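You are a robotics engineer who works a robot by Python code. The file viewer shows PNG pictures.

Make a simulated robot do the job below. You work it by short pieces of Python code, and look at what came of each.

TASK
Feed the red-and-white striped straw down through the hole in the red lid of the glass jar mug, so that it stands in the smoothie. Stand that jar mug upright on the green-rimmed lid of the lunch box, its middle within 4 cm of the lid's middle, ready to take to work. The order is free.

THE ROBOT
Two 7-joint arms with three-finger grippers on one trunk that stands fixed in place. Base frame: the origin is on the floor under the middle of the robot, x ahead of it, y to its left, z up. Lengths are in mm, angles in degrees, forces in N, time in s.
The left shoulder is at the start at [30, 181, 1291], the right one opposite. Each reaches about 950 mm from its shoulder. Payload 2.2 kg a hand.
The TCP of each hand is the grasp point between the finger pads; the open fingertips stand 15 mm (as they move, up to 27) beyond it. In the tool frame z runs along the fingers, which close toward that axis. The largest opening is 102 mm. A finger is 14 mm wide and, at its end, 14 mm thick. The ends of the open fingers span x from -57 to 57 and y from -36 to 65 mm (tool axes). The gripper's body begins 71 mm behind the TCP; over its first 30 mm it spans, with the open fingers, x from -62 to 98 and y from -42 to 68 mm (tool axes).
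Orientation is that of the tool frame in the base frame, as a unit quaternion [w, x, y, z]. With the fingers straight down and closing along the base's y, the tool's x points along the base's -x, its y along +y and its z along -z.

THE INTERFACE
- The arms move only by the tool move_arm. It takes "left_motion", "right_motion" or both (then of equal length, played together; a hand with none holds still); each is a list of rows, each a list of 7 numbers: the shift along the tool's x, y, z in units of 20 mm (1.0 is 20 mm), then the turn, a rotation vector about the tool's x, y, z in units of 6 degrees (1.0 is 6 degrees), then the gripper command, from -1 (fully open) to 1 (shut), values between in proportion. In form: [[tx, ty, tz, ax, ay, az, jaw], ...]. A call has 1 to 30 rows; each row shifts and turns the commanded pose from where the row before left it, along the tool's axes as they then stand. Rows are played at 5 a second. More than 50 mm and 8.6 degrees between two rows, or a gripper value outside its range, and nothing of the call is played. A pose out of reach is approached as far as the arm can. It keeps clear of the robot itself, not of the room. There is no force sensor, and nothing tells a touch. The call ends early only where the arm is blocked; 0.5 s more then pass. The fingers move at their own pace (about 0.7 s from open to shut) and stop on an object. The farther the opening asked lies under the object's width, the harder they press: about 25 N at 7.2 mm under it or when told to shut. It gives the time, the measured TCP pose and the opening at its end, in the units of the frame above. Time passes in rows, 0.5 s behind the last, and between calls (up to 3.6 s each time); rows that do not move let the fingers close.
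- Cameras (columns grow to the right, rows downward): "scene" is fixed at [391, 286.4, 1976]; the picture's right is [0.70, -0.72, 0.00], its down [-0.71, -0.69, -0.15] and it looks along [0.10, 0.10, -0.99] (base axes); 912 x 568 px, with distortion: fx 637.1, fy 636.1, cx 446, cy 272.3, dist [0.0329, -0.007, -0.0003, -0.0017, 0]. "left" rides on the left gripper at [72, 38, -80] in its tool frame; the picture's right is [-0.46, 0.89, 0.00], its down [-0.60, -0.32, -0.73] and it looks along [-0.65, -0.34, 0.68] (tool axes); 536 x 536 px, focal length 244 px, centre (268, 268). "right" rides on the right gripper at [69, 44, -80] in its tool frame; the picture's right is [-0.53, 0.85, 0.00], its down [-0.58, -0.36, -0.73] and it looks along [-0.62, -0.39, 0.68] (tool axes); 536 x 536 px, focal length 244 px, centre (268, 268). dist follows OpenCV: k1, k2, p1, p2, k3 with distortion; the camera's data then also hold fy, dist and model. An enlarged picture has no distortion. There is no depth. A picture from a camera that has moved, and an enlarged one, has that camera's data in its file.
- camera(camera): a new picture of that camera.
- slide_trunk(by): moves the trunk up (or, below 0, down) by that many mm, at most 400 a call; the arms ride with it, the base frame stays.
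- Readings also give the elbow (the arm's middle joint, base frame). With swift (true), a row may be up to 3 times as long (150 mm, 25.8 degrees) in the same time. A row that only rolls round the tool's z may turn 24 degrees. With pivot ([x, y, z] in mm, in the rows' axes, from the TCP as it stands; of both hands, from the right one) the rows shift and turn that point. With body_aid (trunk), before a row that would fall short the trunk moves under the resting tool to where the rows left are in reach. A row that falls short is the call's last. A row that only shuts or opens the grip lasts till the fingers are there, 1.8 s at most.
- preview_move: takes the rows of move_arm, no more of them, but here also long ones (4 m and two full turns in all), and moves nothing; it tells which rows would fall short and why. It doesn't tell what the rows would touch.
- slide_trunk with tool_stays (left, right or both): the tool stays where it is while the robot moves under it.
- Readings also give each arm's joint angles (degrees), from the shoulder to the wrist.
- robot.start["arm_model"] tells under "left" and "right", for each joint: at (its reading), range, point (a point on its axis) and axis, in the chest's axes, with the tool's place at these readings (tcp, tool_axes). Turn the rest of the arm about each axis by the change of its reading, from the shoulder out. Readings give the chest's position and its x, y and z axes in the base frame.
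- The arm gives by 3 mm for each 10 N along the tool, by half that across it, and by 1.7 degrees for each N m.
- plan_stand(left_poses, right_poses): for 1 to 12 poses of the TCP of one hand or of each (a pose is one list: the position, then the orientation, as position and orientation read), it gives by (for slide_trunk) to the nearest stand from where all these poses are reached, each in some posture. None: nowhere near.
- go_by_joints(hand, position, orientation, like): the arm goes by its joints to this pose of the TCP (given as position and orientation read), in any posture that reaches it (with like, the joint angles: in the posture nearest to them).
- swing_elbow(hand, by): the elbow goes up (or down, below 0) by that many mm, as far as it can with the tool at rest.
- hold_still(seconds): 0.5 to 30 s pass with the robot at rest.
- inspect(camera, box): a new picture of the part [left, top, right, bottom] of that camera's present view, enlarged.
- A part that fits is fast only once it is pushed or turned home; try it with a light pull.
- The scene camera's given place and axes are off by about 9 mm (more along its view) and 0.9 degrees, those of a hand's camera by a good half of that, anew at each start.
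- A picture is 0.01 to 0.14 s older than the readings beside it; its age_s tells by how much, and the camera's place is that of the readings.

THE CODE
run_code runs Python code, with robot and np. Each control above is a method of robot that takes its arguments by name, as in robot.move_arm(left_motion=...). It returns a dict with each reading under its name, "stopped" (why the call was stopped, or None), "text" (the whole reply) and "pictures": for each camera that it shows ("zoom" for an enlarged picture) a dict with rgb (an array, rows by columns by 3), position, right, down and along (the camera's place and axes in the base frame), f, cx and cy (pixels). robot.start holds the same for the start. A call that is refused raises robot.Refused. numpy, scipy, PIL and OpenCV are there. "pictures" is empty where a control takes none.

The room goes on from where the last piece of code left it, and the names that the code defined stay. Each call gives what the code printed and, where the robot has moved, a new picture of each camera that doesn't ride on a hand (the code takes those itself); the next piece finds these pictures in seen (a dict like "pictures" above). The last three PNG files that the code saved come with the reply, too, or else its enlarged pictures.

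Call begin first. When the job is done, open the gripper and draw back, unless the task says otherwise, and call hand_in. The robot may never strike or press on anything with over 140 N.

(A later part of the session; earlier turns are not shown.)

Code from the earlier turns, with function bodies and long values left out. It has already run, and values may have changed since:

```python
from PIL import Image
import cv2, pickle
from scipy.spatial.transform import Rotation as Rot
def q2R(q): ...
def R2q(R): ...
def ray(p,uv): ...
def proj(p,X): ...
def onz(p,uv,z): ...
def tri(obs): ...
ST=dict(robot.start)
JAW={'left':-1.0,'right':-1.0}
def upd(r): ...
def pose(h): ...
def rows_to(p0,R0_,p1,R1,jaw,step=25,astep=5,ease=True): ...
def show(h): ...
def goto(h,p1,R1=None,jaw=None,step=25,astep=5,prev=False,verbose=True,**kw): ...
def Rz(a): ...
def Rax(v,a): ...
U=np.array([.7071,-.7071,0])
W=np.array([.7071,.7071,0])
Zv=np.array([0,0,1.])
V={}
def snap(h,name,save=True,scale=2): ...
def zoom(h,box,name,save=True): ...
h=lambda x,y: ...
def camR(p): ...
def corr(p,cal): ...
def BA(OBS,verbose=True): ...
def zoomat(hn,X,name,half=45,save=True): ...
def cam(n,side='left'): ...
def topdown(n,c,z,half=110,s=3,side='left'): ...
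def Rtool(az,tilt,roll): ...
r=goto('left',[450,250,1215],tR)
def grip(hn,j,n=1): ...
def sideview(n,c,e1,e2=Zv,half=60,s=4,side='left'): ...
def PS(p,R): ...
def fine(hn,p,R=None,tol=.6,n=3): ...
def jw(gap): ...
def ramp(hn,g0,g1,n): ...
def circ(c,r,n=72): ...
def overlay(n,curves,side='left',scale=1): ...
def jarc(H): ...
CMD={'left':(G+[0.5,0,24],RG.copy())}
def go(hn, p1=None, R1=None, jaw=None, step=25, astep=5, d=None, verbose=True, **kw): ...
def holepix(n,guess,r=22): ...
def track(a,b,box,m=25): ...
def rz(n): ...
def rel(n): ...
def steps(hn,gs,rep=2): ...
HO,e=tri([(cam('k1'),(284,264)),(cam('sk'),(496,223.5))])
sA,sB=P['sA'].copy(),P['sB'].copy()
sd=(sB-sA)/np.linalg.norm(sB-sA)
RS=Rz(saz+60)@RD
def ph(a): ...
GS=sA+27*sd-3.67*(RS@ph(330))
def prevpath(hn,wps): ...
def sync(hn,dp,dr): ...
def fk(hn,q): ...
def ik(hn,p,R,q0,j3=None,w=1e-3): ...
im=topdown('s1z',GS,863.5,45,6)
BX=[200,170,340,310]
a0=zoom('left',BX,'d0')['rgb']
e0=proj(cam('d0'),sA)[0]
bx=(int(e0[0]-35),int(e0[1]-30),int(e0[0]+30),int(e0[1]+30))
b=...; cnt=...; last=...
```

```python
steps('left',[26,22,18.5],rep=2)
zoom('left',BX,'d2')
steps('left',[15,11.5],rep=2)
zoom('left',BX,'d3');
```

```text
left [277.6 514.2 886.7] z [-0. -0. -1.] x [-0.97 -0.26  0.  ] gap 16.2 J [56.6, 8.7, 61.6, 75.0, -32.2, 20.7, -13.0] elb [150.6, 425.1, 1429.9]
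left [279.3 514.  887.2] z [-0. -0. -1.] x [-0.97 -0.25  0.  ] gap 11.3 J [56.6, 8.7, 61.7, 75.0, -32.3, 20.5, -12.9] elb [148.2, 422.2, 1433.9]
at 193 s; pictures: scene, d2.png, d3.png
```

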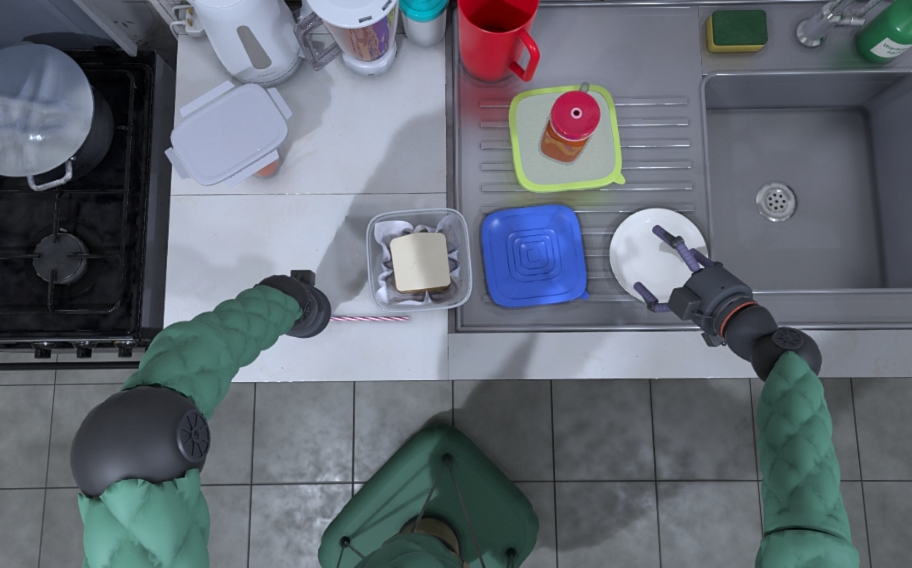

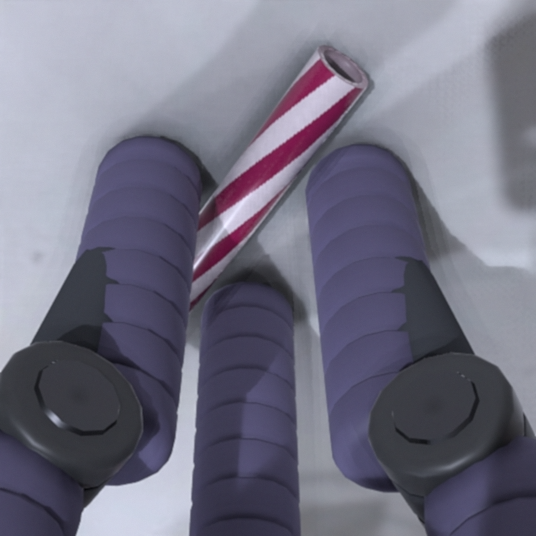

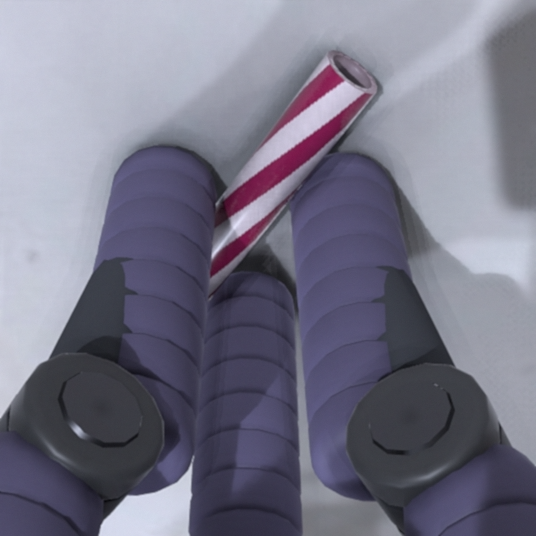

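```python
go('left',d=[0,0,16],step=4)
zoom('left',BX,'d4');upd(robot.hold_still(seconds=3));show('left')
b=zoom('left',BX,'d5')['rgb']
print(track(V['d3']['rgb'],b,(310,45,385,120)),track(V['d4']['rgb'],b,(310,45,385,120)))
zoom('scene',[280,270,430,350],'d6');
```

```text
left [277.6 513.6 901.2] z [-0. -0. -1.] x [-0.97 -0.26  0.  ] gap 11.3 J [56.4, 6.5, 61.0, 77.0, -31.3, 21.3, -13.7] elb [147.0, 420.2, 1443.1]
   err [-1.01 -0.64  0.2 ] [-0.01  0.11 -0.14]
left [277.6 513.6 901.1] z [-0. -0. -1.] x [-0.97 -0.26  0.  ] gap 11.3 J [56.4, 6.5, 61.0, 77.0, -31.3, 21.3, -13.8] elb [147.0, 420.2, 1443.1]
(array([-0.04, -0.18], dtype=float32), 0.8497527241706848) (array([-0.  , -0.02], dtype=float32), 0.9994750618934631)
at 198 s; pictures: scene, d4.png, d5.png, d6.png
```

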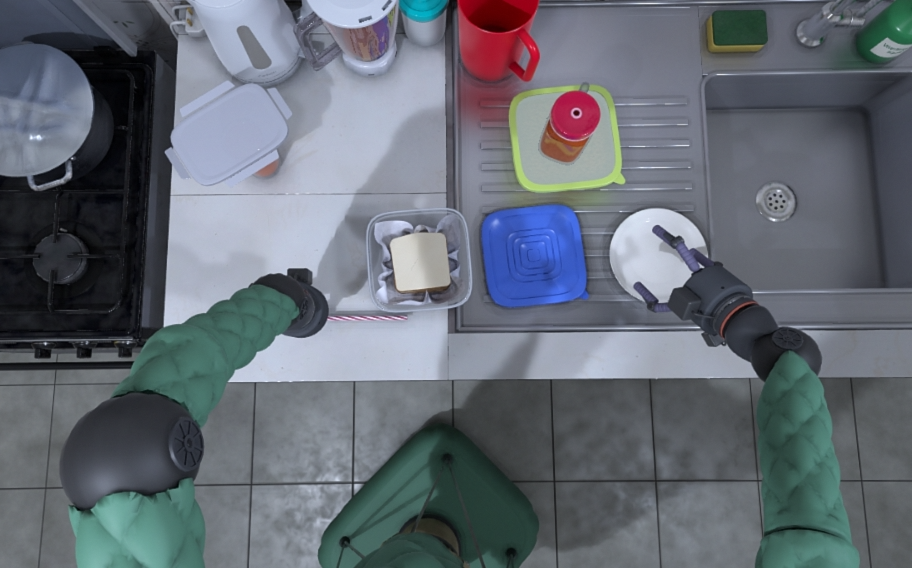

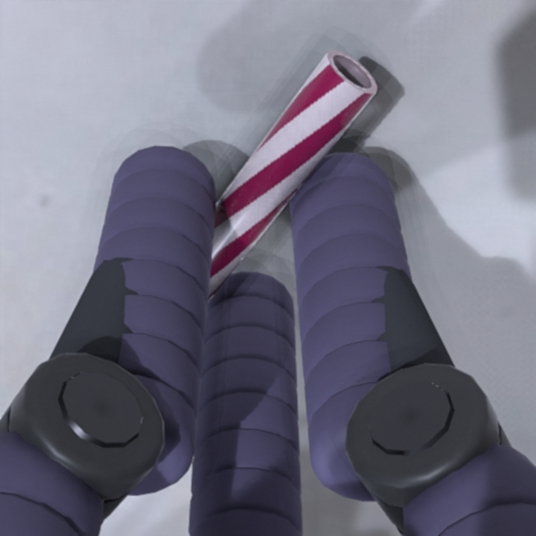

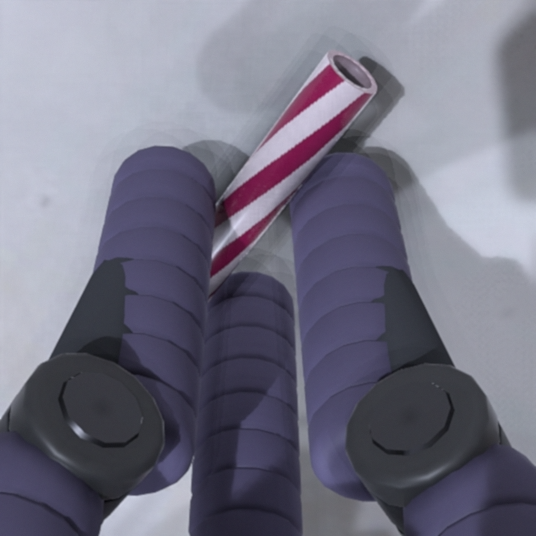

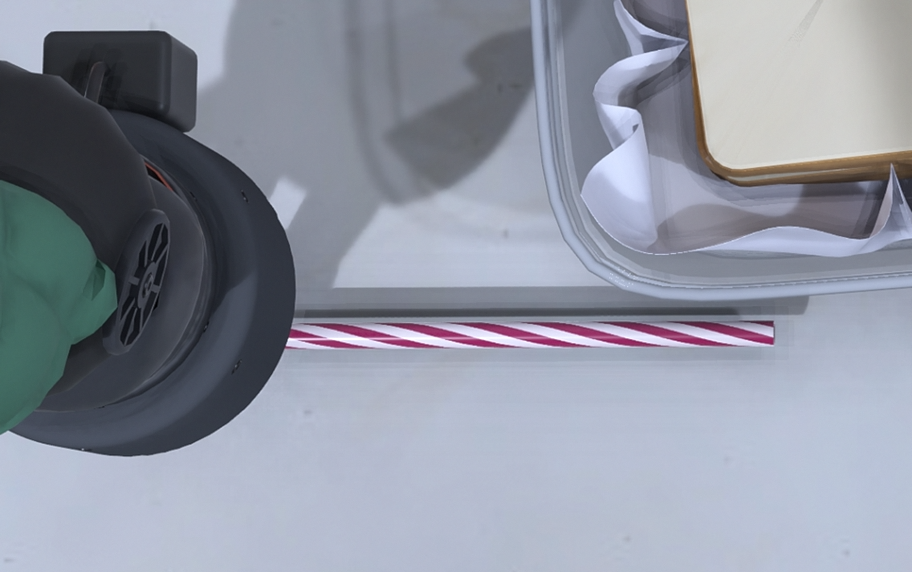

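```python
go('left',d=-W*20+[0,0,5],step=8)
go('left',d=[0,0,130],step=25)
go('left',[480,480,1200],Rtool(12,15,-120),step=25,astep=7)
print(track(V['d5']['rgb'],zoom('left',BX,'d7',False)['rgb'],(320,55,375,120)))
AZ=10
RV=Rtool(AZ,90,-120);PV=np.array([620,420,1270.])
qa=np.array(ST['left_joint angles']);qb,e=ik('left',PV,RV,[20,10,40,70,0,-40,-120],40);print(qa,qb,e)
tipT=159*ph(240)+3.67*ph(330)+[0,0,23]
for t in np.linspace(0,1,6):
    p_,R_,_=fk('left',qa+(qb-qa)*t);print(p_,p_+R_@tipT)
```

```text
left [263.2 500.  906.6] z [-0. -0. -1.] x [-0.97 -0.26  0.  ] gap 11.3 J [56.7, 2.6, 63.4, 80.2, -33.4, 19.8, -11.8] elb [136.1, 410.8, 1452.6]
   err [-1.27 -0.1   0.6 ] [-0.01  0.11 -0.14]
left [ 262.3  500.  1036.7] z [-0.  0. -1.] x [-0.97 -0.26 -0.  ] gap 11.3 J [53.2, -12.9, 53.3, 94.0, -23.2, 31.2, -20.1] elb [93.9, 366.9, 1546.3]
   err [-2.17 -0.1   0.7 ] [ 0.11  0.01 -0.14]
left [ 478.3  479.9 1200.7] z [ 0.26  0.05 -0.97] x [0.29 0.95 0.13] gap 11.3 J [29.9, -3.2, 32.4, 85.6, -17.7, 41.5, -129.8] elb [128.0, 348.2, 1586.3]
   err [-1.7 -0.1  0.7] [-0.02 -0.14 -0.07]
(array([0.21, 0.13], dtype=float32), 0.6600003242492676)
[  29.9   -3.2   32.4   85.6  -17.7   41.5 -129.8] [  28.22    3.89   40.     97.93  -22.45  -57.55 -126.09] 9.016167041409062e-06
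[ 474.61  476.56 1204.37] [ 329.76  449.66 1140.19]
[ 527.9   477.52 1193.15] [ 402.96  459.24 1093.76]
[ 572.39  471.22 1196.59] [ 476.06  462.07 1068.29]
[ 604.41  458.37 1212.6 ] [ 543.76  457.25 1063.79]
[ 620.95  440.56 1238.26] [ 600.7   445.21 1078.91]
[ 620.  420. 1270.] [ 642.01  427.61 1111.  ]
at 206 s; pictures: scene, 260_zoom.png
```

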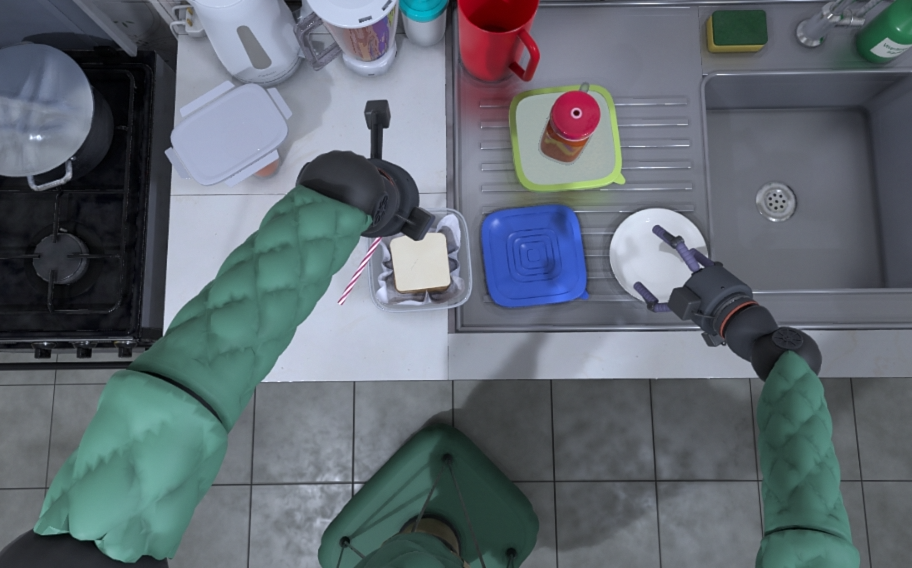

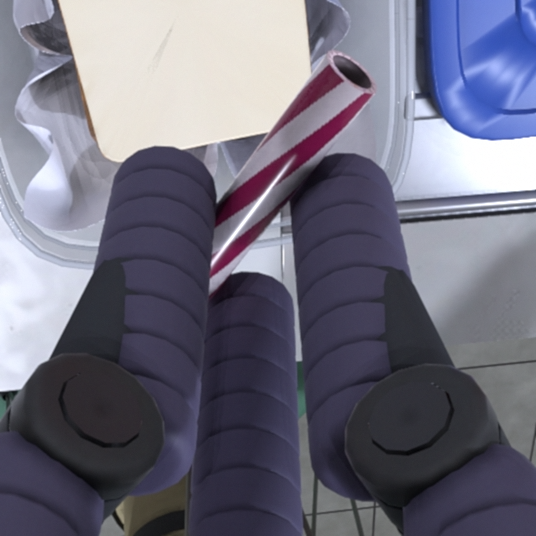

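```python
r=upd(robot.go_by_joints(hand='left',position=[float(x) for x in PV],orientation=[float(x) for x in R2q(RV)],like=[float(x) for x in qb]))
print(r['stopped']);show('left');CMD['left']=(PV.copy(),RV.copy())
zoom('left',BX,'d8')
snap('right','r5');
```

```text
Traceback (most recent call last):
  File "code45", line 1, in <module>
    r=upd(robot.go_by_joints(hand='left',position=[float(x) for x in PV],orientation=[float(x) for x in R2q(RV)],like=[float(x) for x in qb]))
          ~~~~~~~~~~~~~~~~~~^^^^^^^^^^^^^^^^^^^^^^^^^^^^^^^^^^^^^^^^^^^^^^^^^^^^^^^^^^^^^^^^^^^^^^^^^^^^^^^^^^^^^^^^^^^^^^^^^^^^^^^^^^^^^^^^^
Refused: it found no way there; nothing moved
at 206 s; pictures: scene
```

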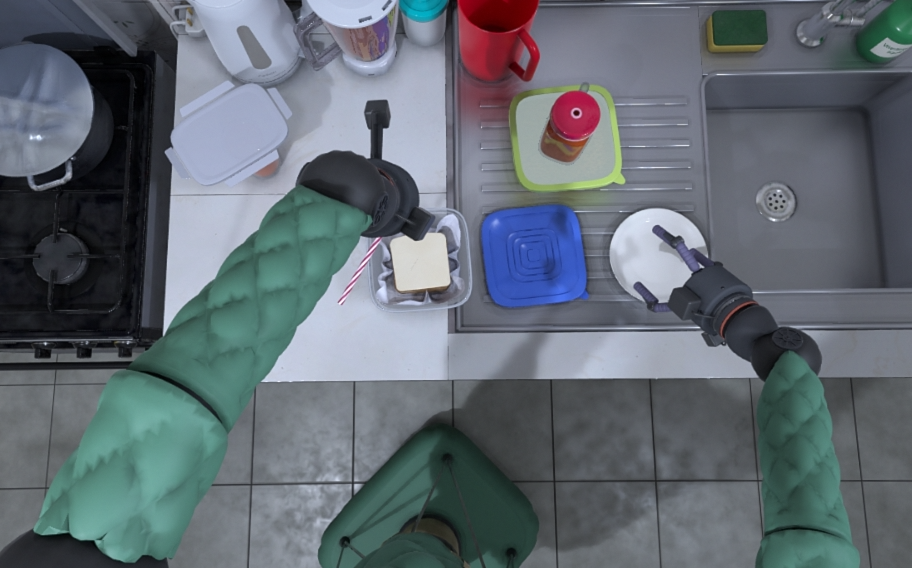

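```python
def jpath(hn,qa,qb,pb,Rb,n):
    p0,R0_=CMD[hn];pa,Ra,_=fk(hn,qa);out=[]
    for t in np.linspace(0,1,n+1)[1:]:
        p_,R_,_=fk(hn,qa+(qb-qa)*t)
        out.append((p_+(1-t)*(p0-pa),Rot.from_rotvec((1-t)*Rot.from_matrix(R0_@Ra.T).as_rotvec()).as_matrix()@R_))
    return out
def pathrows(hn,wps,step=45,astep=8):
    p0,R0_=CMD[hn];rows=[]
    for p1,R1 in wps:
        rows+=rows_to(p0,R0_,np.array(p1,float),R1,JAW[hn],step,astep,False);p0,R0_=np.array(p1,float),R1
    return rows
wps=jpath('left',qa,qb,PV,RV,18)
T1=HO-23*ph(AZ)+[0,0,175]
rows=pathrows('left',wps);print(len(rows),robot.preview_move(left_motion=rows)['text'])
rows=pathrows('left',wps+[(T1,RV),(T1-[0,0,140],RV)]);print(len(rows),robot.preview_move(left_motion=rows)['text'])
```

```text
18 every row is in reach
26 every row is in reach
at 206 s; pictures: scene
```

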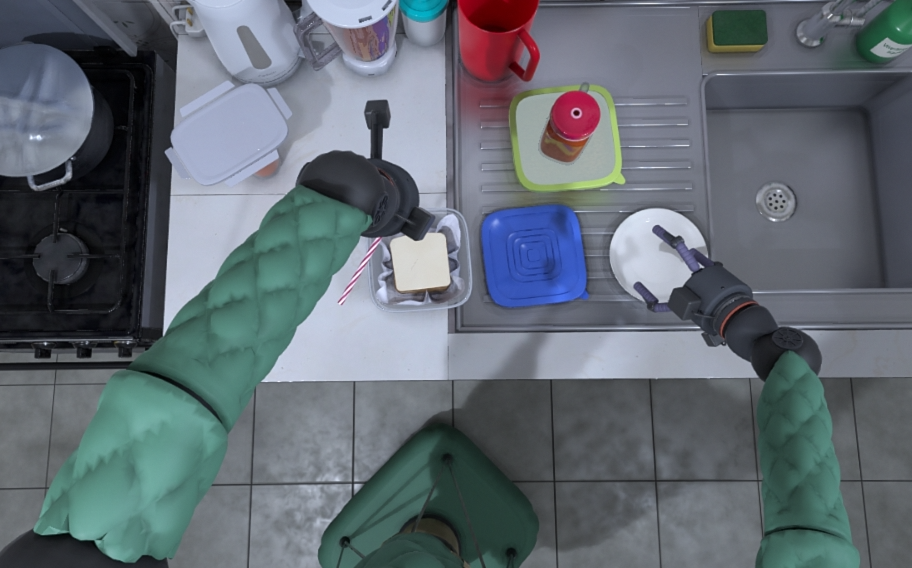

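```python
wps=jpath('left',qa,qb,PV,RV,24)
r=upd(robot.move_arm(left_motion=pathrows('left',wps)));print(r['text']);CMD['left']=(PV.copy(),RV.copy());show('left')
zoom('left',BX,'d8')
snap('right','r5');
```

```text
time_s: 211.2
left_position: [618.0, 420.1, 1271.7]
left_orientation: [0.299, 0.579, 0.406, 0.641]
left_finger_gap: 11.3
left_joint angles: [28.1, 1.8, 41.6, 98.2, -22.3, -57.6, -126.2]
left_elbow: [174.3, 356.6, 1545.9]
right_position: [719.9, 169.3, 1022.0]
right_orientation: [-0.379, 0.731, -0.547, -0.149]
right_finger_gap: 100.0
right_joint angles: [-11.8, 72.5, 15.9, 42.0, 39.7, 38.4, -126.1]
right_elbow: [390.1, -120.7, 1340.2]
left joints allow a turn about the tool's z of: [40.0, -300.0]
trunk travel left (down, up): [-375.0, 165.0]
chest position: [4.3, 1.3, 1291.7]
chest axes: [[1.0, 0.0, -0.0036], [0.0, 1.0, -0.0015], [0.0036, 0.0015, 1.0]]
left [ 618.   420.1 1271.7] z [0.98 0.17 0.  ] x [-0.15  0.85  0.5 ] gap 11.3 J [28.1, 1.8, 41.6, 98.2, -22.3, -57.6, -126.2] elb [174.3, 356.6, 1545.9]
at 211 s; pictures: scene, d8.png, r5.png
```

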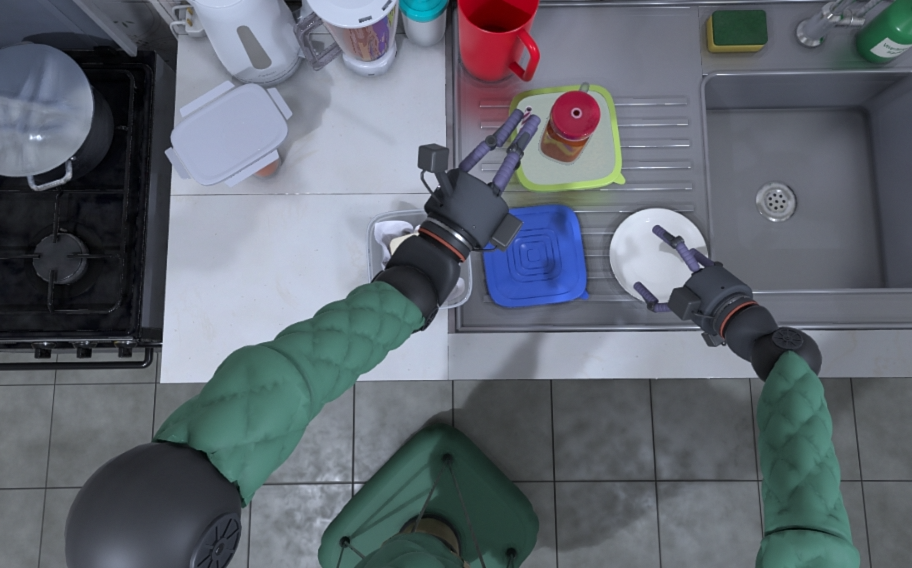

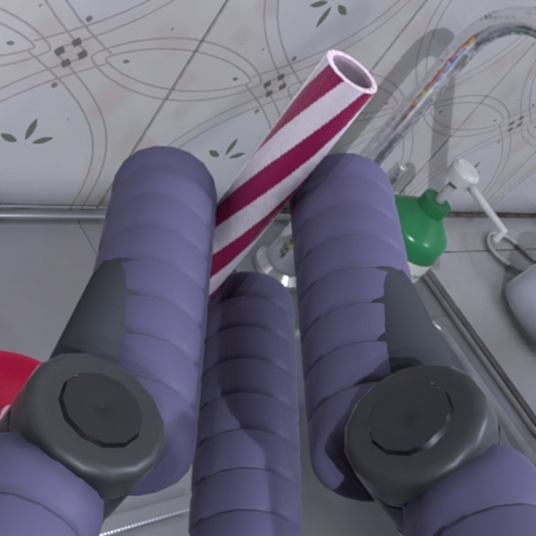

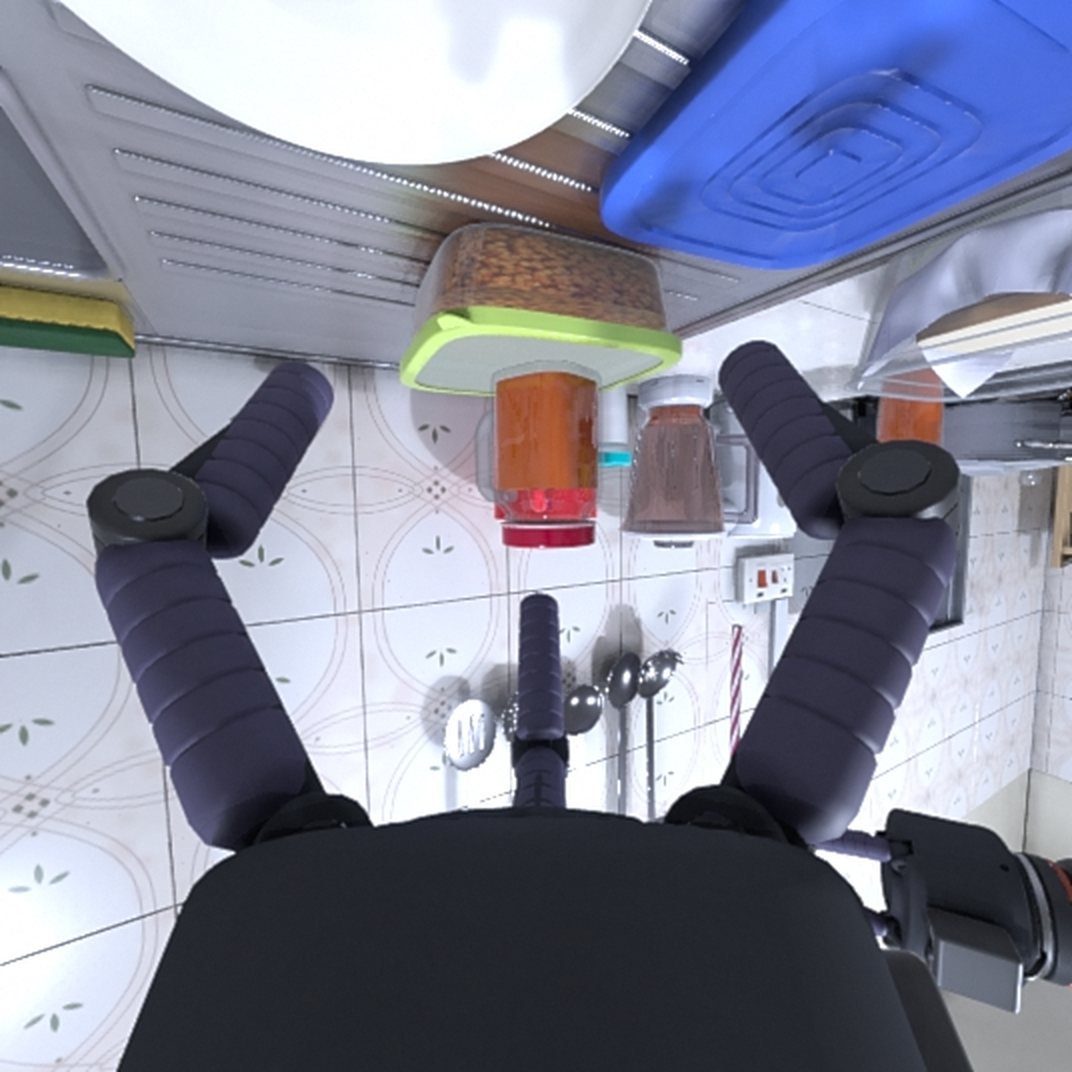

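```python
AZ=-25;RV=Rtool(AZ,90,-120)
T1=HO-RV@tipT+[0,0,25];print(T1)
prevpath('left',[(T1+[0,0,15],RV),(T1-[0,0,145],RV)])
RR=Rtool(75,48,32);PR=np.array([HO[0],HO[1],1165])-215*ph(75);print(PR)
goto('right',PR,RR,prev=True)
goto('right',PR,RR)
go('left',T1+[0,0,15],RV,step=15,astep=4)
zoomat('right',HO+[0,0,45],'i0',half=60)
zoomat('scene',HO+[0,0,20],'i0s',half=45)
```

```text
[ 757.02  426.39 1241.8 ]
4 every row is in reach
[ 723.77  212.32 1165.  ]
every row is in reach
right [ 722.3  212.5 1163.3] z [ 0.2   0.72 -0.67] x [ 0.36 -0.69 -0.63] gap 100.0 J [-19.1, 65.4, 10.9, 43.3, 31.0, 43.7, -109.7] elb [371.8, -98.7, 1414.2]
   err [-1.47  0.18 -1.7 ] [ 0.14 -0.28 -0.27]
left [ 756.1  424.4 1258. ] z [ 0.91 -0.42  0.  ] x [0.37 0.78 0.5 ] gap 11.3 J [32.6, 37.1, 19.1, 62.9, -80.2, -57.0, -78.2] elb [274.0, 403.4, 1450.9]
   err [-0.92 -1.99  1.2 ] [-0.06 -0.25 -0.13]
at 216 s; pictures: scene, i0.png, i0s.png
```

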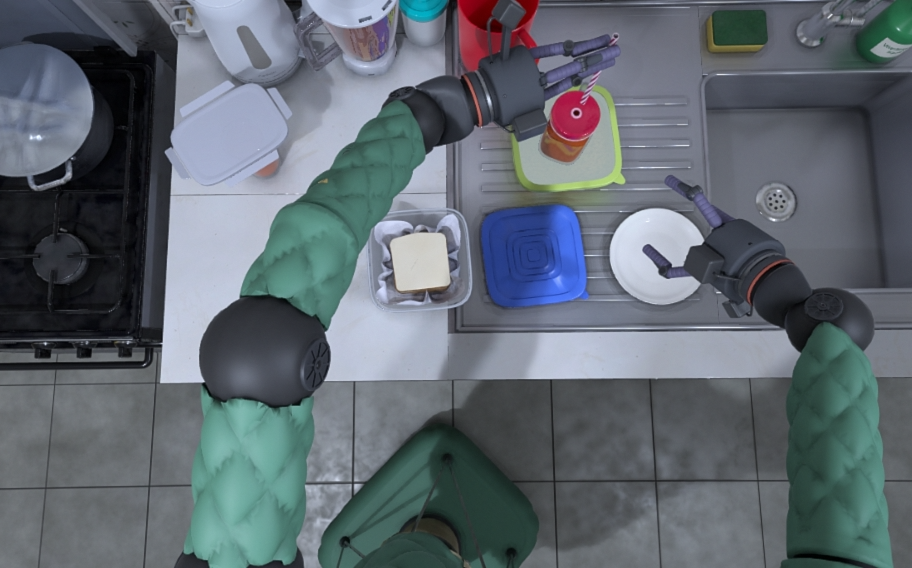

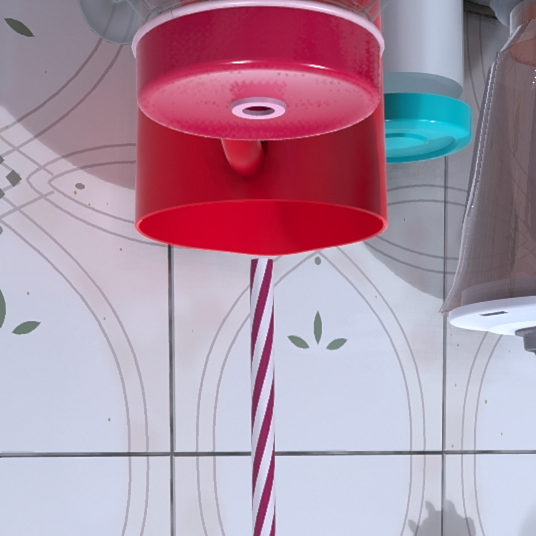

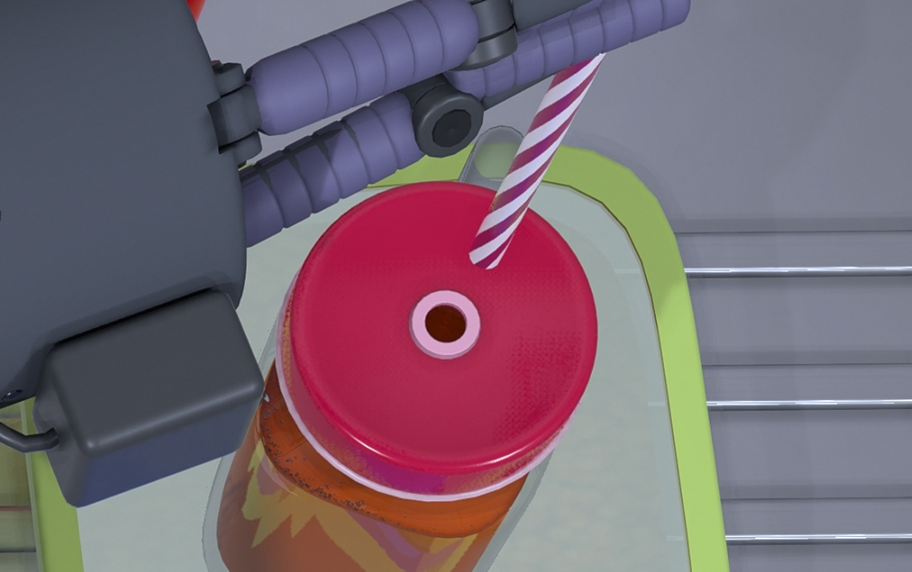

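```python
def reltip(ns,hs,ts,nr,hr,tr):
    cs,cr=cam(ns),cam(nr,'right')
    for c,uv in((cs,hs),(cr,hr)):
        o,v=ray(c,uv);c['position']=HO-v*((HO-o)@v)
    T,e=tri([(cs,ts),(cr,tr)]);return T-HO,e,cs,cr
d,e,cs,cr=reltip('i0s',(445.5,323),(484,255),'i0',(258.5,109),(262,260));print(d,e)
# direction of the straw
def plane(c,a_,b_):
    n=np.cross(ray(c,a_)[1],ray(c,b_)[1]);return n/np.linalg.norm(n)
dirn=np.cross(plane(cs,(484,255),(583,65)),plane(cr,(262,260),(264.5,530)));dirn/=np.linalg.norm(dirn)*np.sign(dirn[2]);print('dir',dirn*57.3)
go('left',d=[-d[0],-d[1],6-d[2]],step=6)
zoomat('right',HO+[0,0,10],'i1',half=45)
zoomat('scene',HO+[0,0,5],'i1s',half=45)
def crop(n,c,r=70,s=4):
    u,v=int(c[0]),int(c[1]);im=V[n]['rgb'][v-r:v+r,u-r:u+r]
    print(n,'origin',u-r,v-r,'scale',s);return cv2.resize(im,None,fx=s,fy=s,interpolation=cv2.INTER_CUBIC)
Image.fromarray(np.hstack([crop('i1',(268,240)),crop('i1s',(452,292))])).save('c.png')
```

```text
[-1.36 -1.36 43.94] [0.16 0.16]
dir [-0.84 -0.72 57.29]
left [ 758.3  425.7 1221.1] z [ 0.91 -0.42  0.  ] x [0.37 0.78 0.5 ] gap 11.3 J [33.6, 40.9, 19.8, 60.7, -79.3, -58.3, -80.7] elb [283.4, 408.5, 1423.0]
   err [-0.07 -2.05  2.25] [-0.06 -0.25 -0.13]
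i1 origin 198 170 scale 4
i1s origin 382 222 scale 4
at 218 s; pictures: scene, i1.png, i1s.png, c.png
```

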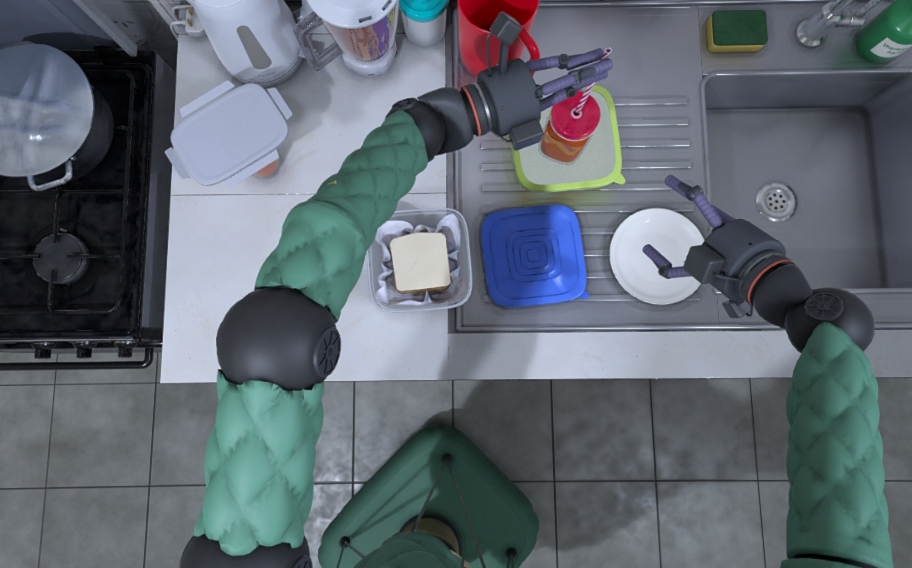

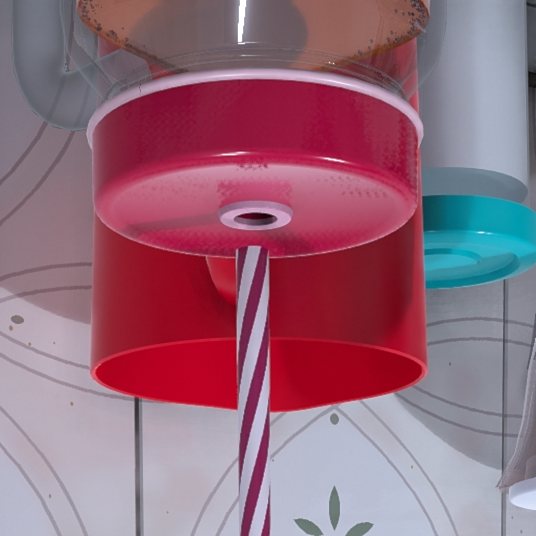

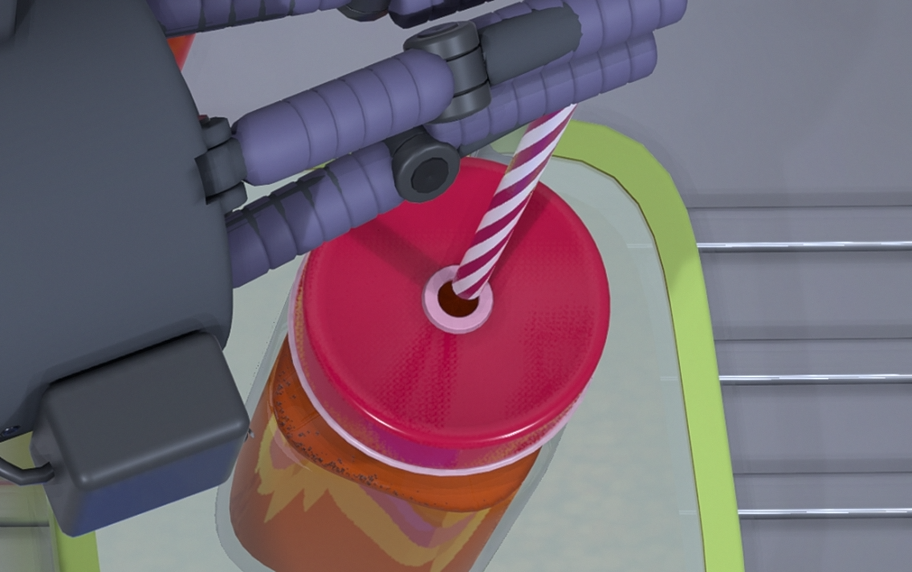

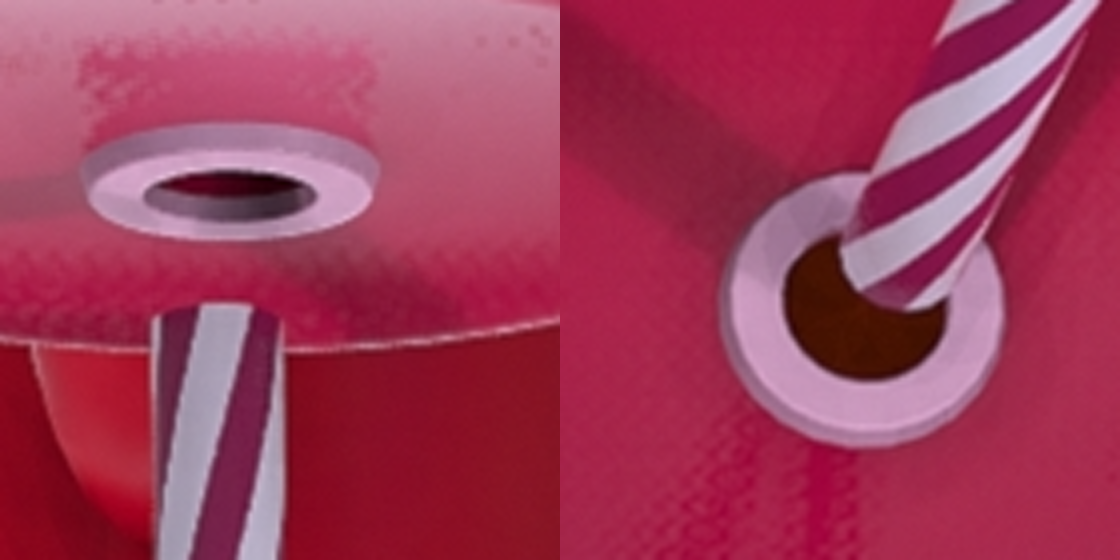

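```python
def cc(o,x,y): return (o[0]+(x+.5)/4-.5,o[1]+(y+.5)/4-.5)
d,e,cs,cr=reltip('i1s',cc((382,222),306,305),cc((382,222),342,255),'i1',cc((198,170),231,195),cc((198,170),218,320));print(d,e)
dirn=np.cross(plane(cs,cc((382,222),342,255),(549,118)),plane(cr,cc((198,170),218,320),(255.5,530)));dirn/=np.linalg.norm(dirn)*np.sign(dirn[2]);print('dir',dirn*57.3)
p0,R0_=CMD['left'];tip=p0+R0_@tipT
dR=Rot.from_rotvec(np.cross(dirn,Zv)).as_matrix();R1=dR@R0_
go('left',tip+[-d[0],-d[1],2.5-d[2]]-R1@tipT,R1,step=2,astep=.4)
zoomat('right',HO+[0,0,10],'i2',half=45,save=False)
zoomat('scene',HO+[0,0,5],'i2s',half=45,save=False)
Image.fromarray(np.hstack([crop('i2',(268,240)),crop('i2s',(452,292))])).save('c.png')
```

```text
[ 0.71 -0.35  6.77] [0.07 0.07]
dir [-0.81 -0.08 57.29]
left [ 757.7  428.5 1214.8] z [ 0.9  -0.43 -0.01] x [0.37 0.79 0.49] gap 11.3 J [33.8, 41.4, 19.5, 60.3, -80.0, -57.9, -79.8] elb [285.4, 408.1, 1420.0]
   err [-2.21  0.18 -0.07] [-0.12 -0.33 -0.25]
i2 origin 198 170 scale 4
i2s origin 382 222 scale 4
at 220 s; pictures: scene, c.png
```

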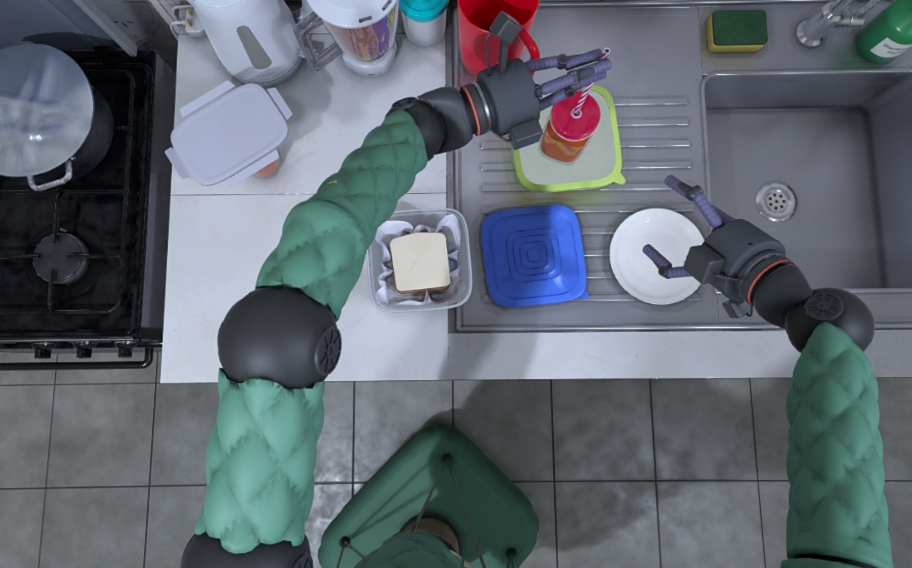

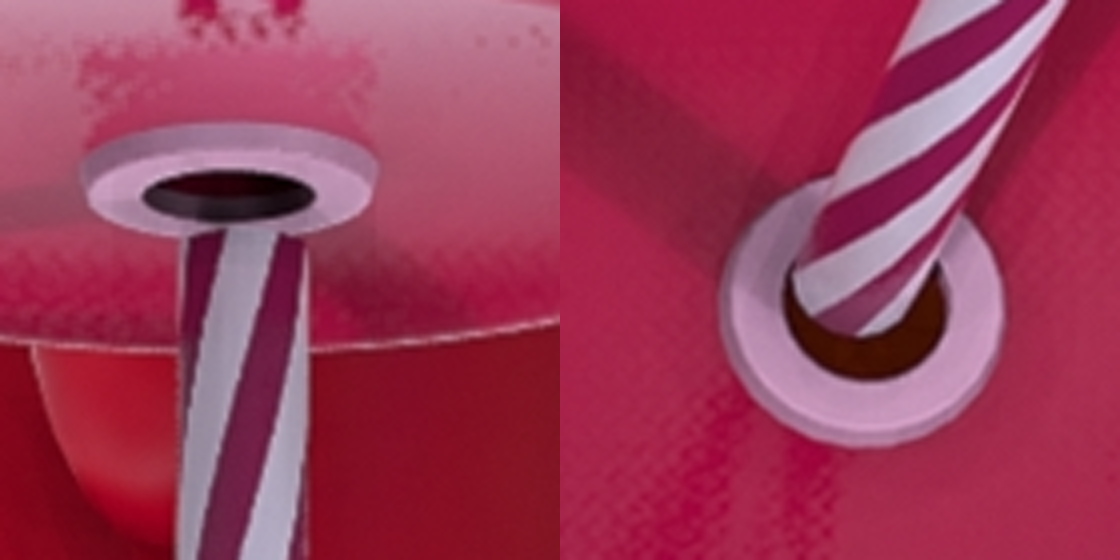

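```python
d,e,cs,cr=reltip('i2s',cc((382,222),306,305),cc((382,222),295,281),'i2',cc((198,170),230,195),cc((198,170),243,242));print(d,e)
go('left',d=[-.8*d[0],-.8*d[1],1.2-d[2]],step=2)
def look(k):
    zoomat('right',HO+[0,0,10],'i%s'%k,half=45,save=False)
    zoomat('scene',HO+[0,0,5],'i%ss'%k,half=45,save=False)
    return np.hstack([crop('i%s'%k,(268,240)),crop('i%ss'%k,(452,292))])
Image.fromarray(look(3)).save('c.png')
```

```text
[-0.38  1.16  2.24] [0.05 0.05]
left [ 759.6  426.1 1216.4] z [ 0.9  -0.43 -0.01] x [0.37 0.79 0.49] gap 11.3 J [33.6, 41.6, 19.5, 60.1, -79.9, -57.7, -79.9] elb [282.9, 408.0, 1420.2]
   err [-0.62 -1.29  2.57] [-0.12 -0.33 -0.25]
i3 origin 198 170 scale 4
i3s origin 382 222 scale 4
at 220 s; pictures: scene, c.png
```

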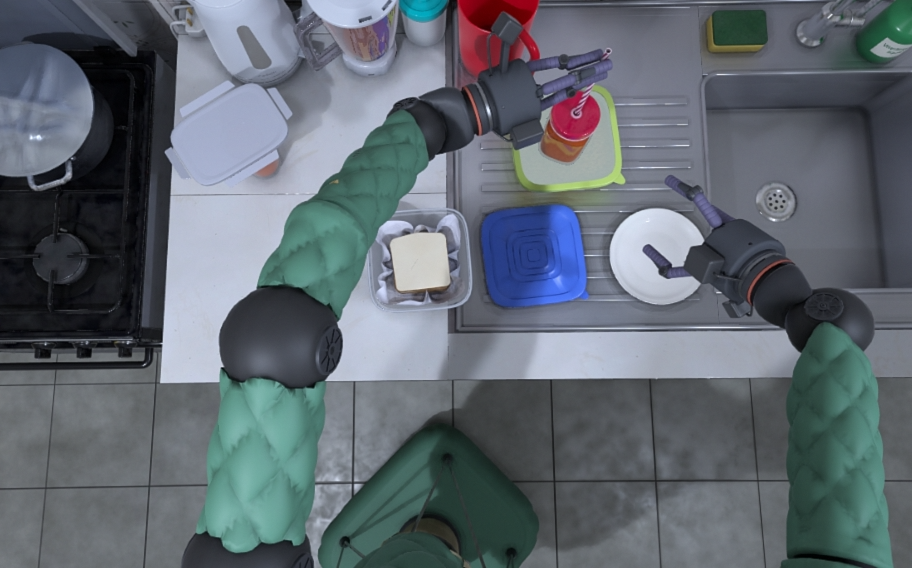

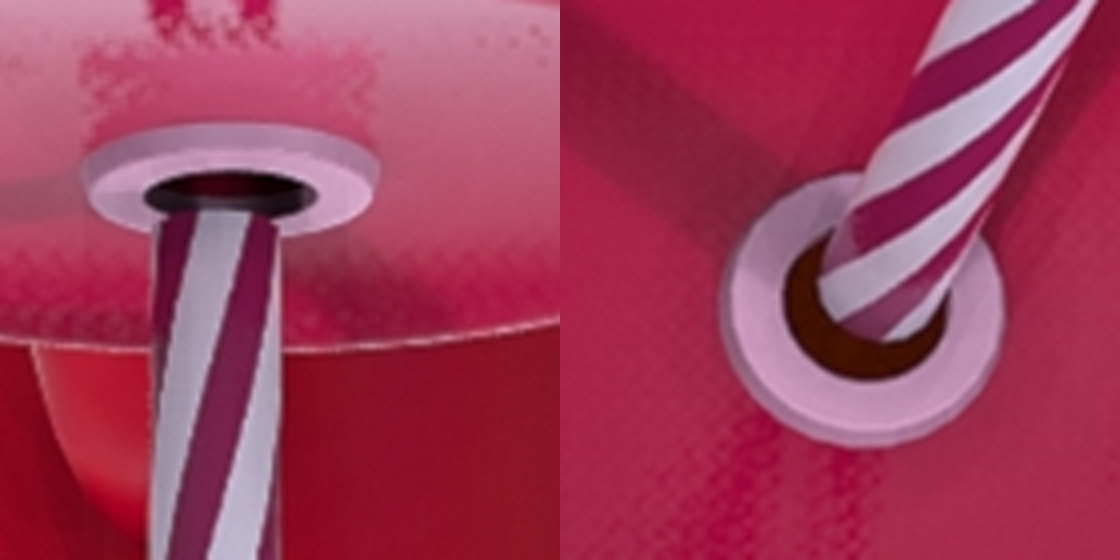

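```python
d,e,cs,cr=reltip('i3s',cc((382,222),306,305),cc((382,222),323,285),'i3',cc((198,170),231,195),cc((198,170),216,227));print(d,e)
go('left',d=[-.55*d[0],-.55*d[1],-4.5],step=2.5)
Image.fromarray(look(4)).save('c.png')
b=zoom('left',BX,'d9')['rgb'];print(track(V['d8']['rgb'],b,(315,50,380,120)))
```

```text
[ 0.85 -0.11  1.69] [0.02 0.02]
left [ 758.9  426.9 1211.7] z [ 0.9  -0.43 -0.01] x [0.37 0.79 0.49] gap 11.3 J [33.8, 41.8, 19.7, 60.1, -79.8, -57.9, -80.3] elb [286.2, 406.7, 1417.0]
   err [-0.85 -0.55  2.37] [-0.12 -0.33 -0.25]
i4 origin 198 170 scale 4
i4s origin 382 222 scale 4
(array([0.52, 0.01], dtype=float32), 0.8921030759811401)
at 221 s; pictures: scene, c.png, d9.png
```

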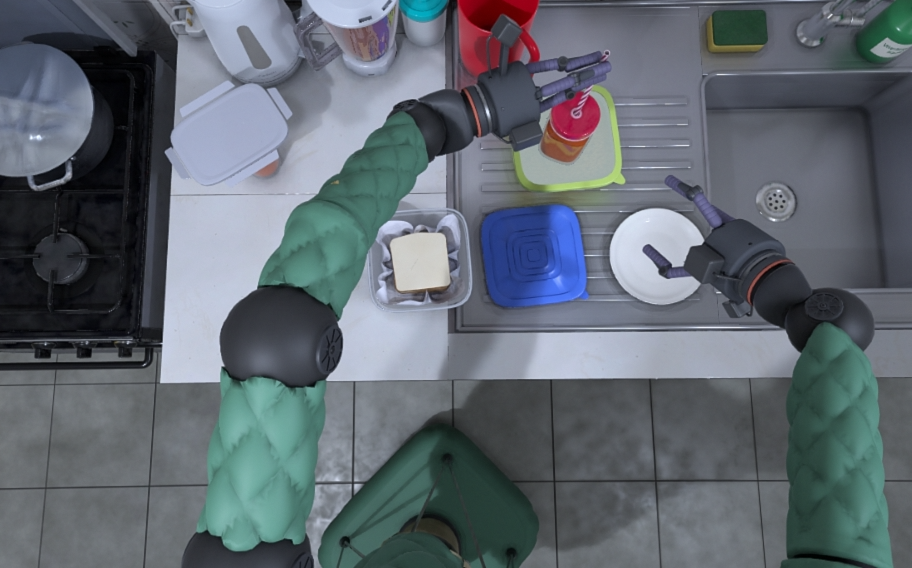

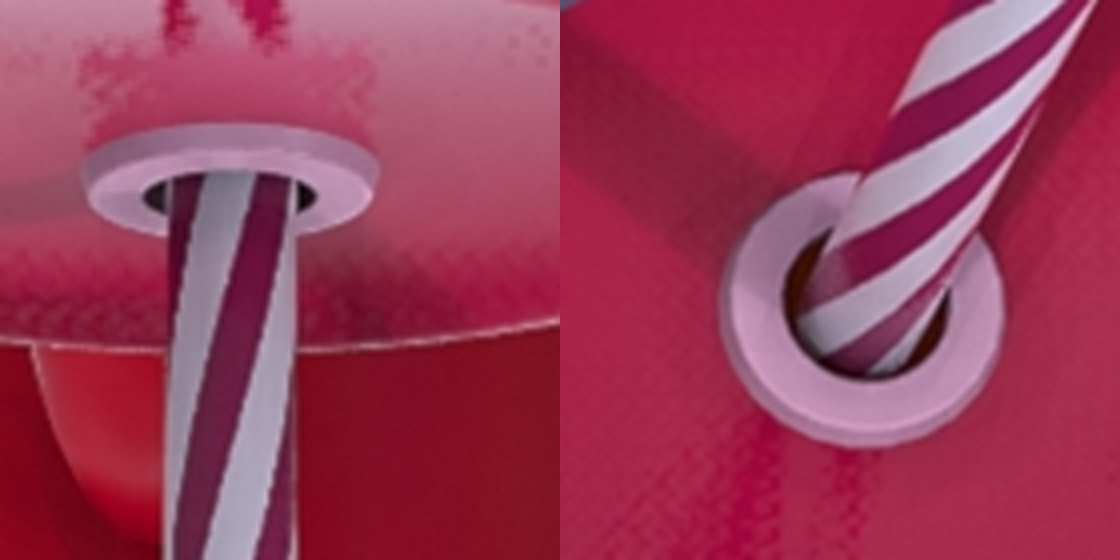

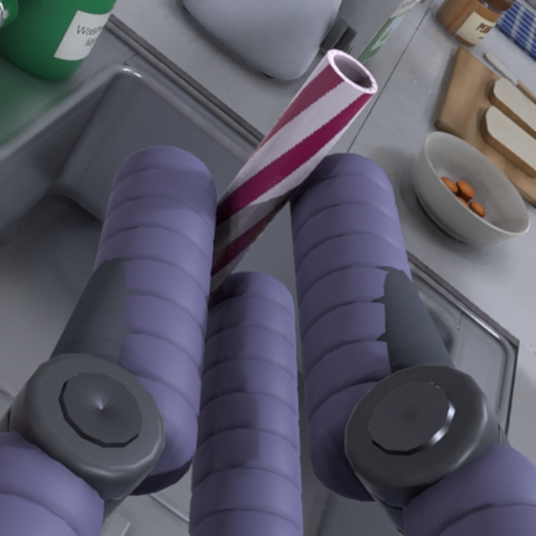

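```python
ims=[]
for k,dz in ((5,-25),(6,-40)):
    go('left',d=[0,0,dz],step=5)
    ims.append(look(k))
Image.fromarray(np.vstack(ims)).save('c.png')
zoomat('right',HO+[0,0,0],'i6w',half=100);
```

```text
left [ 759.   428.5 1185.7] z [ 0.9  -0.43 -0.01] x [0.37 0.79 0.5 ] gap 11.3 J [34.5, 44.7, 20.1, 58.3, -79.3, -58.8, -81.9] elb [291.6, 410.6, 1399.8]
   err [-0.75  1.05  1.37] [-0.1  -0.41 -0.19]
i5 origin 198 170 scale 4
i5s origin 382 222 scale 4
left [ 758.6  426.7 1145.6] z [ 0.9  -0.43 -0.01] x [0.37 0.79 0.5 ] gap 11.3 J [35.4, 49.1, 20.4, 55.6, -78.7, -60.0, -84.0] elb [302.0, 415.5, 1369.4]
   err [-1.15 -0.75  1.27] [-0.1  -0.41 -0.19]
i6 origin 198 170 scale 4
i6s origin 382 222 scale 4
at 225 s; pictures: scene, c.png, i6w.png
```

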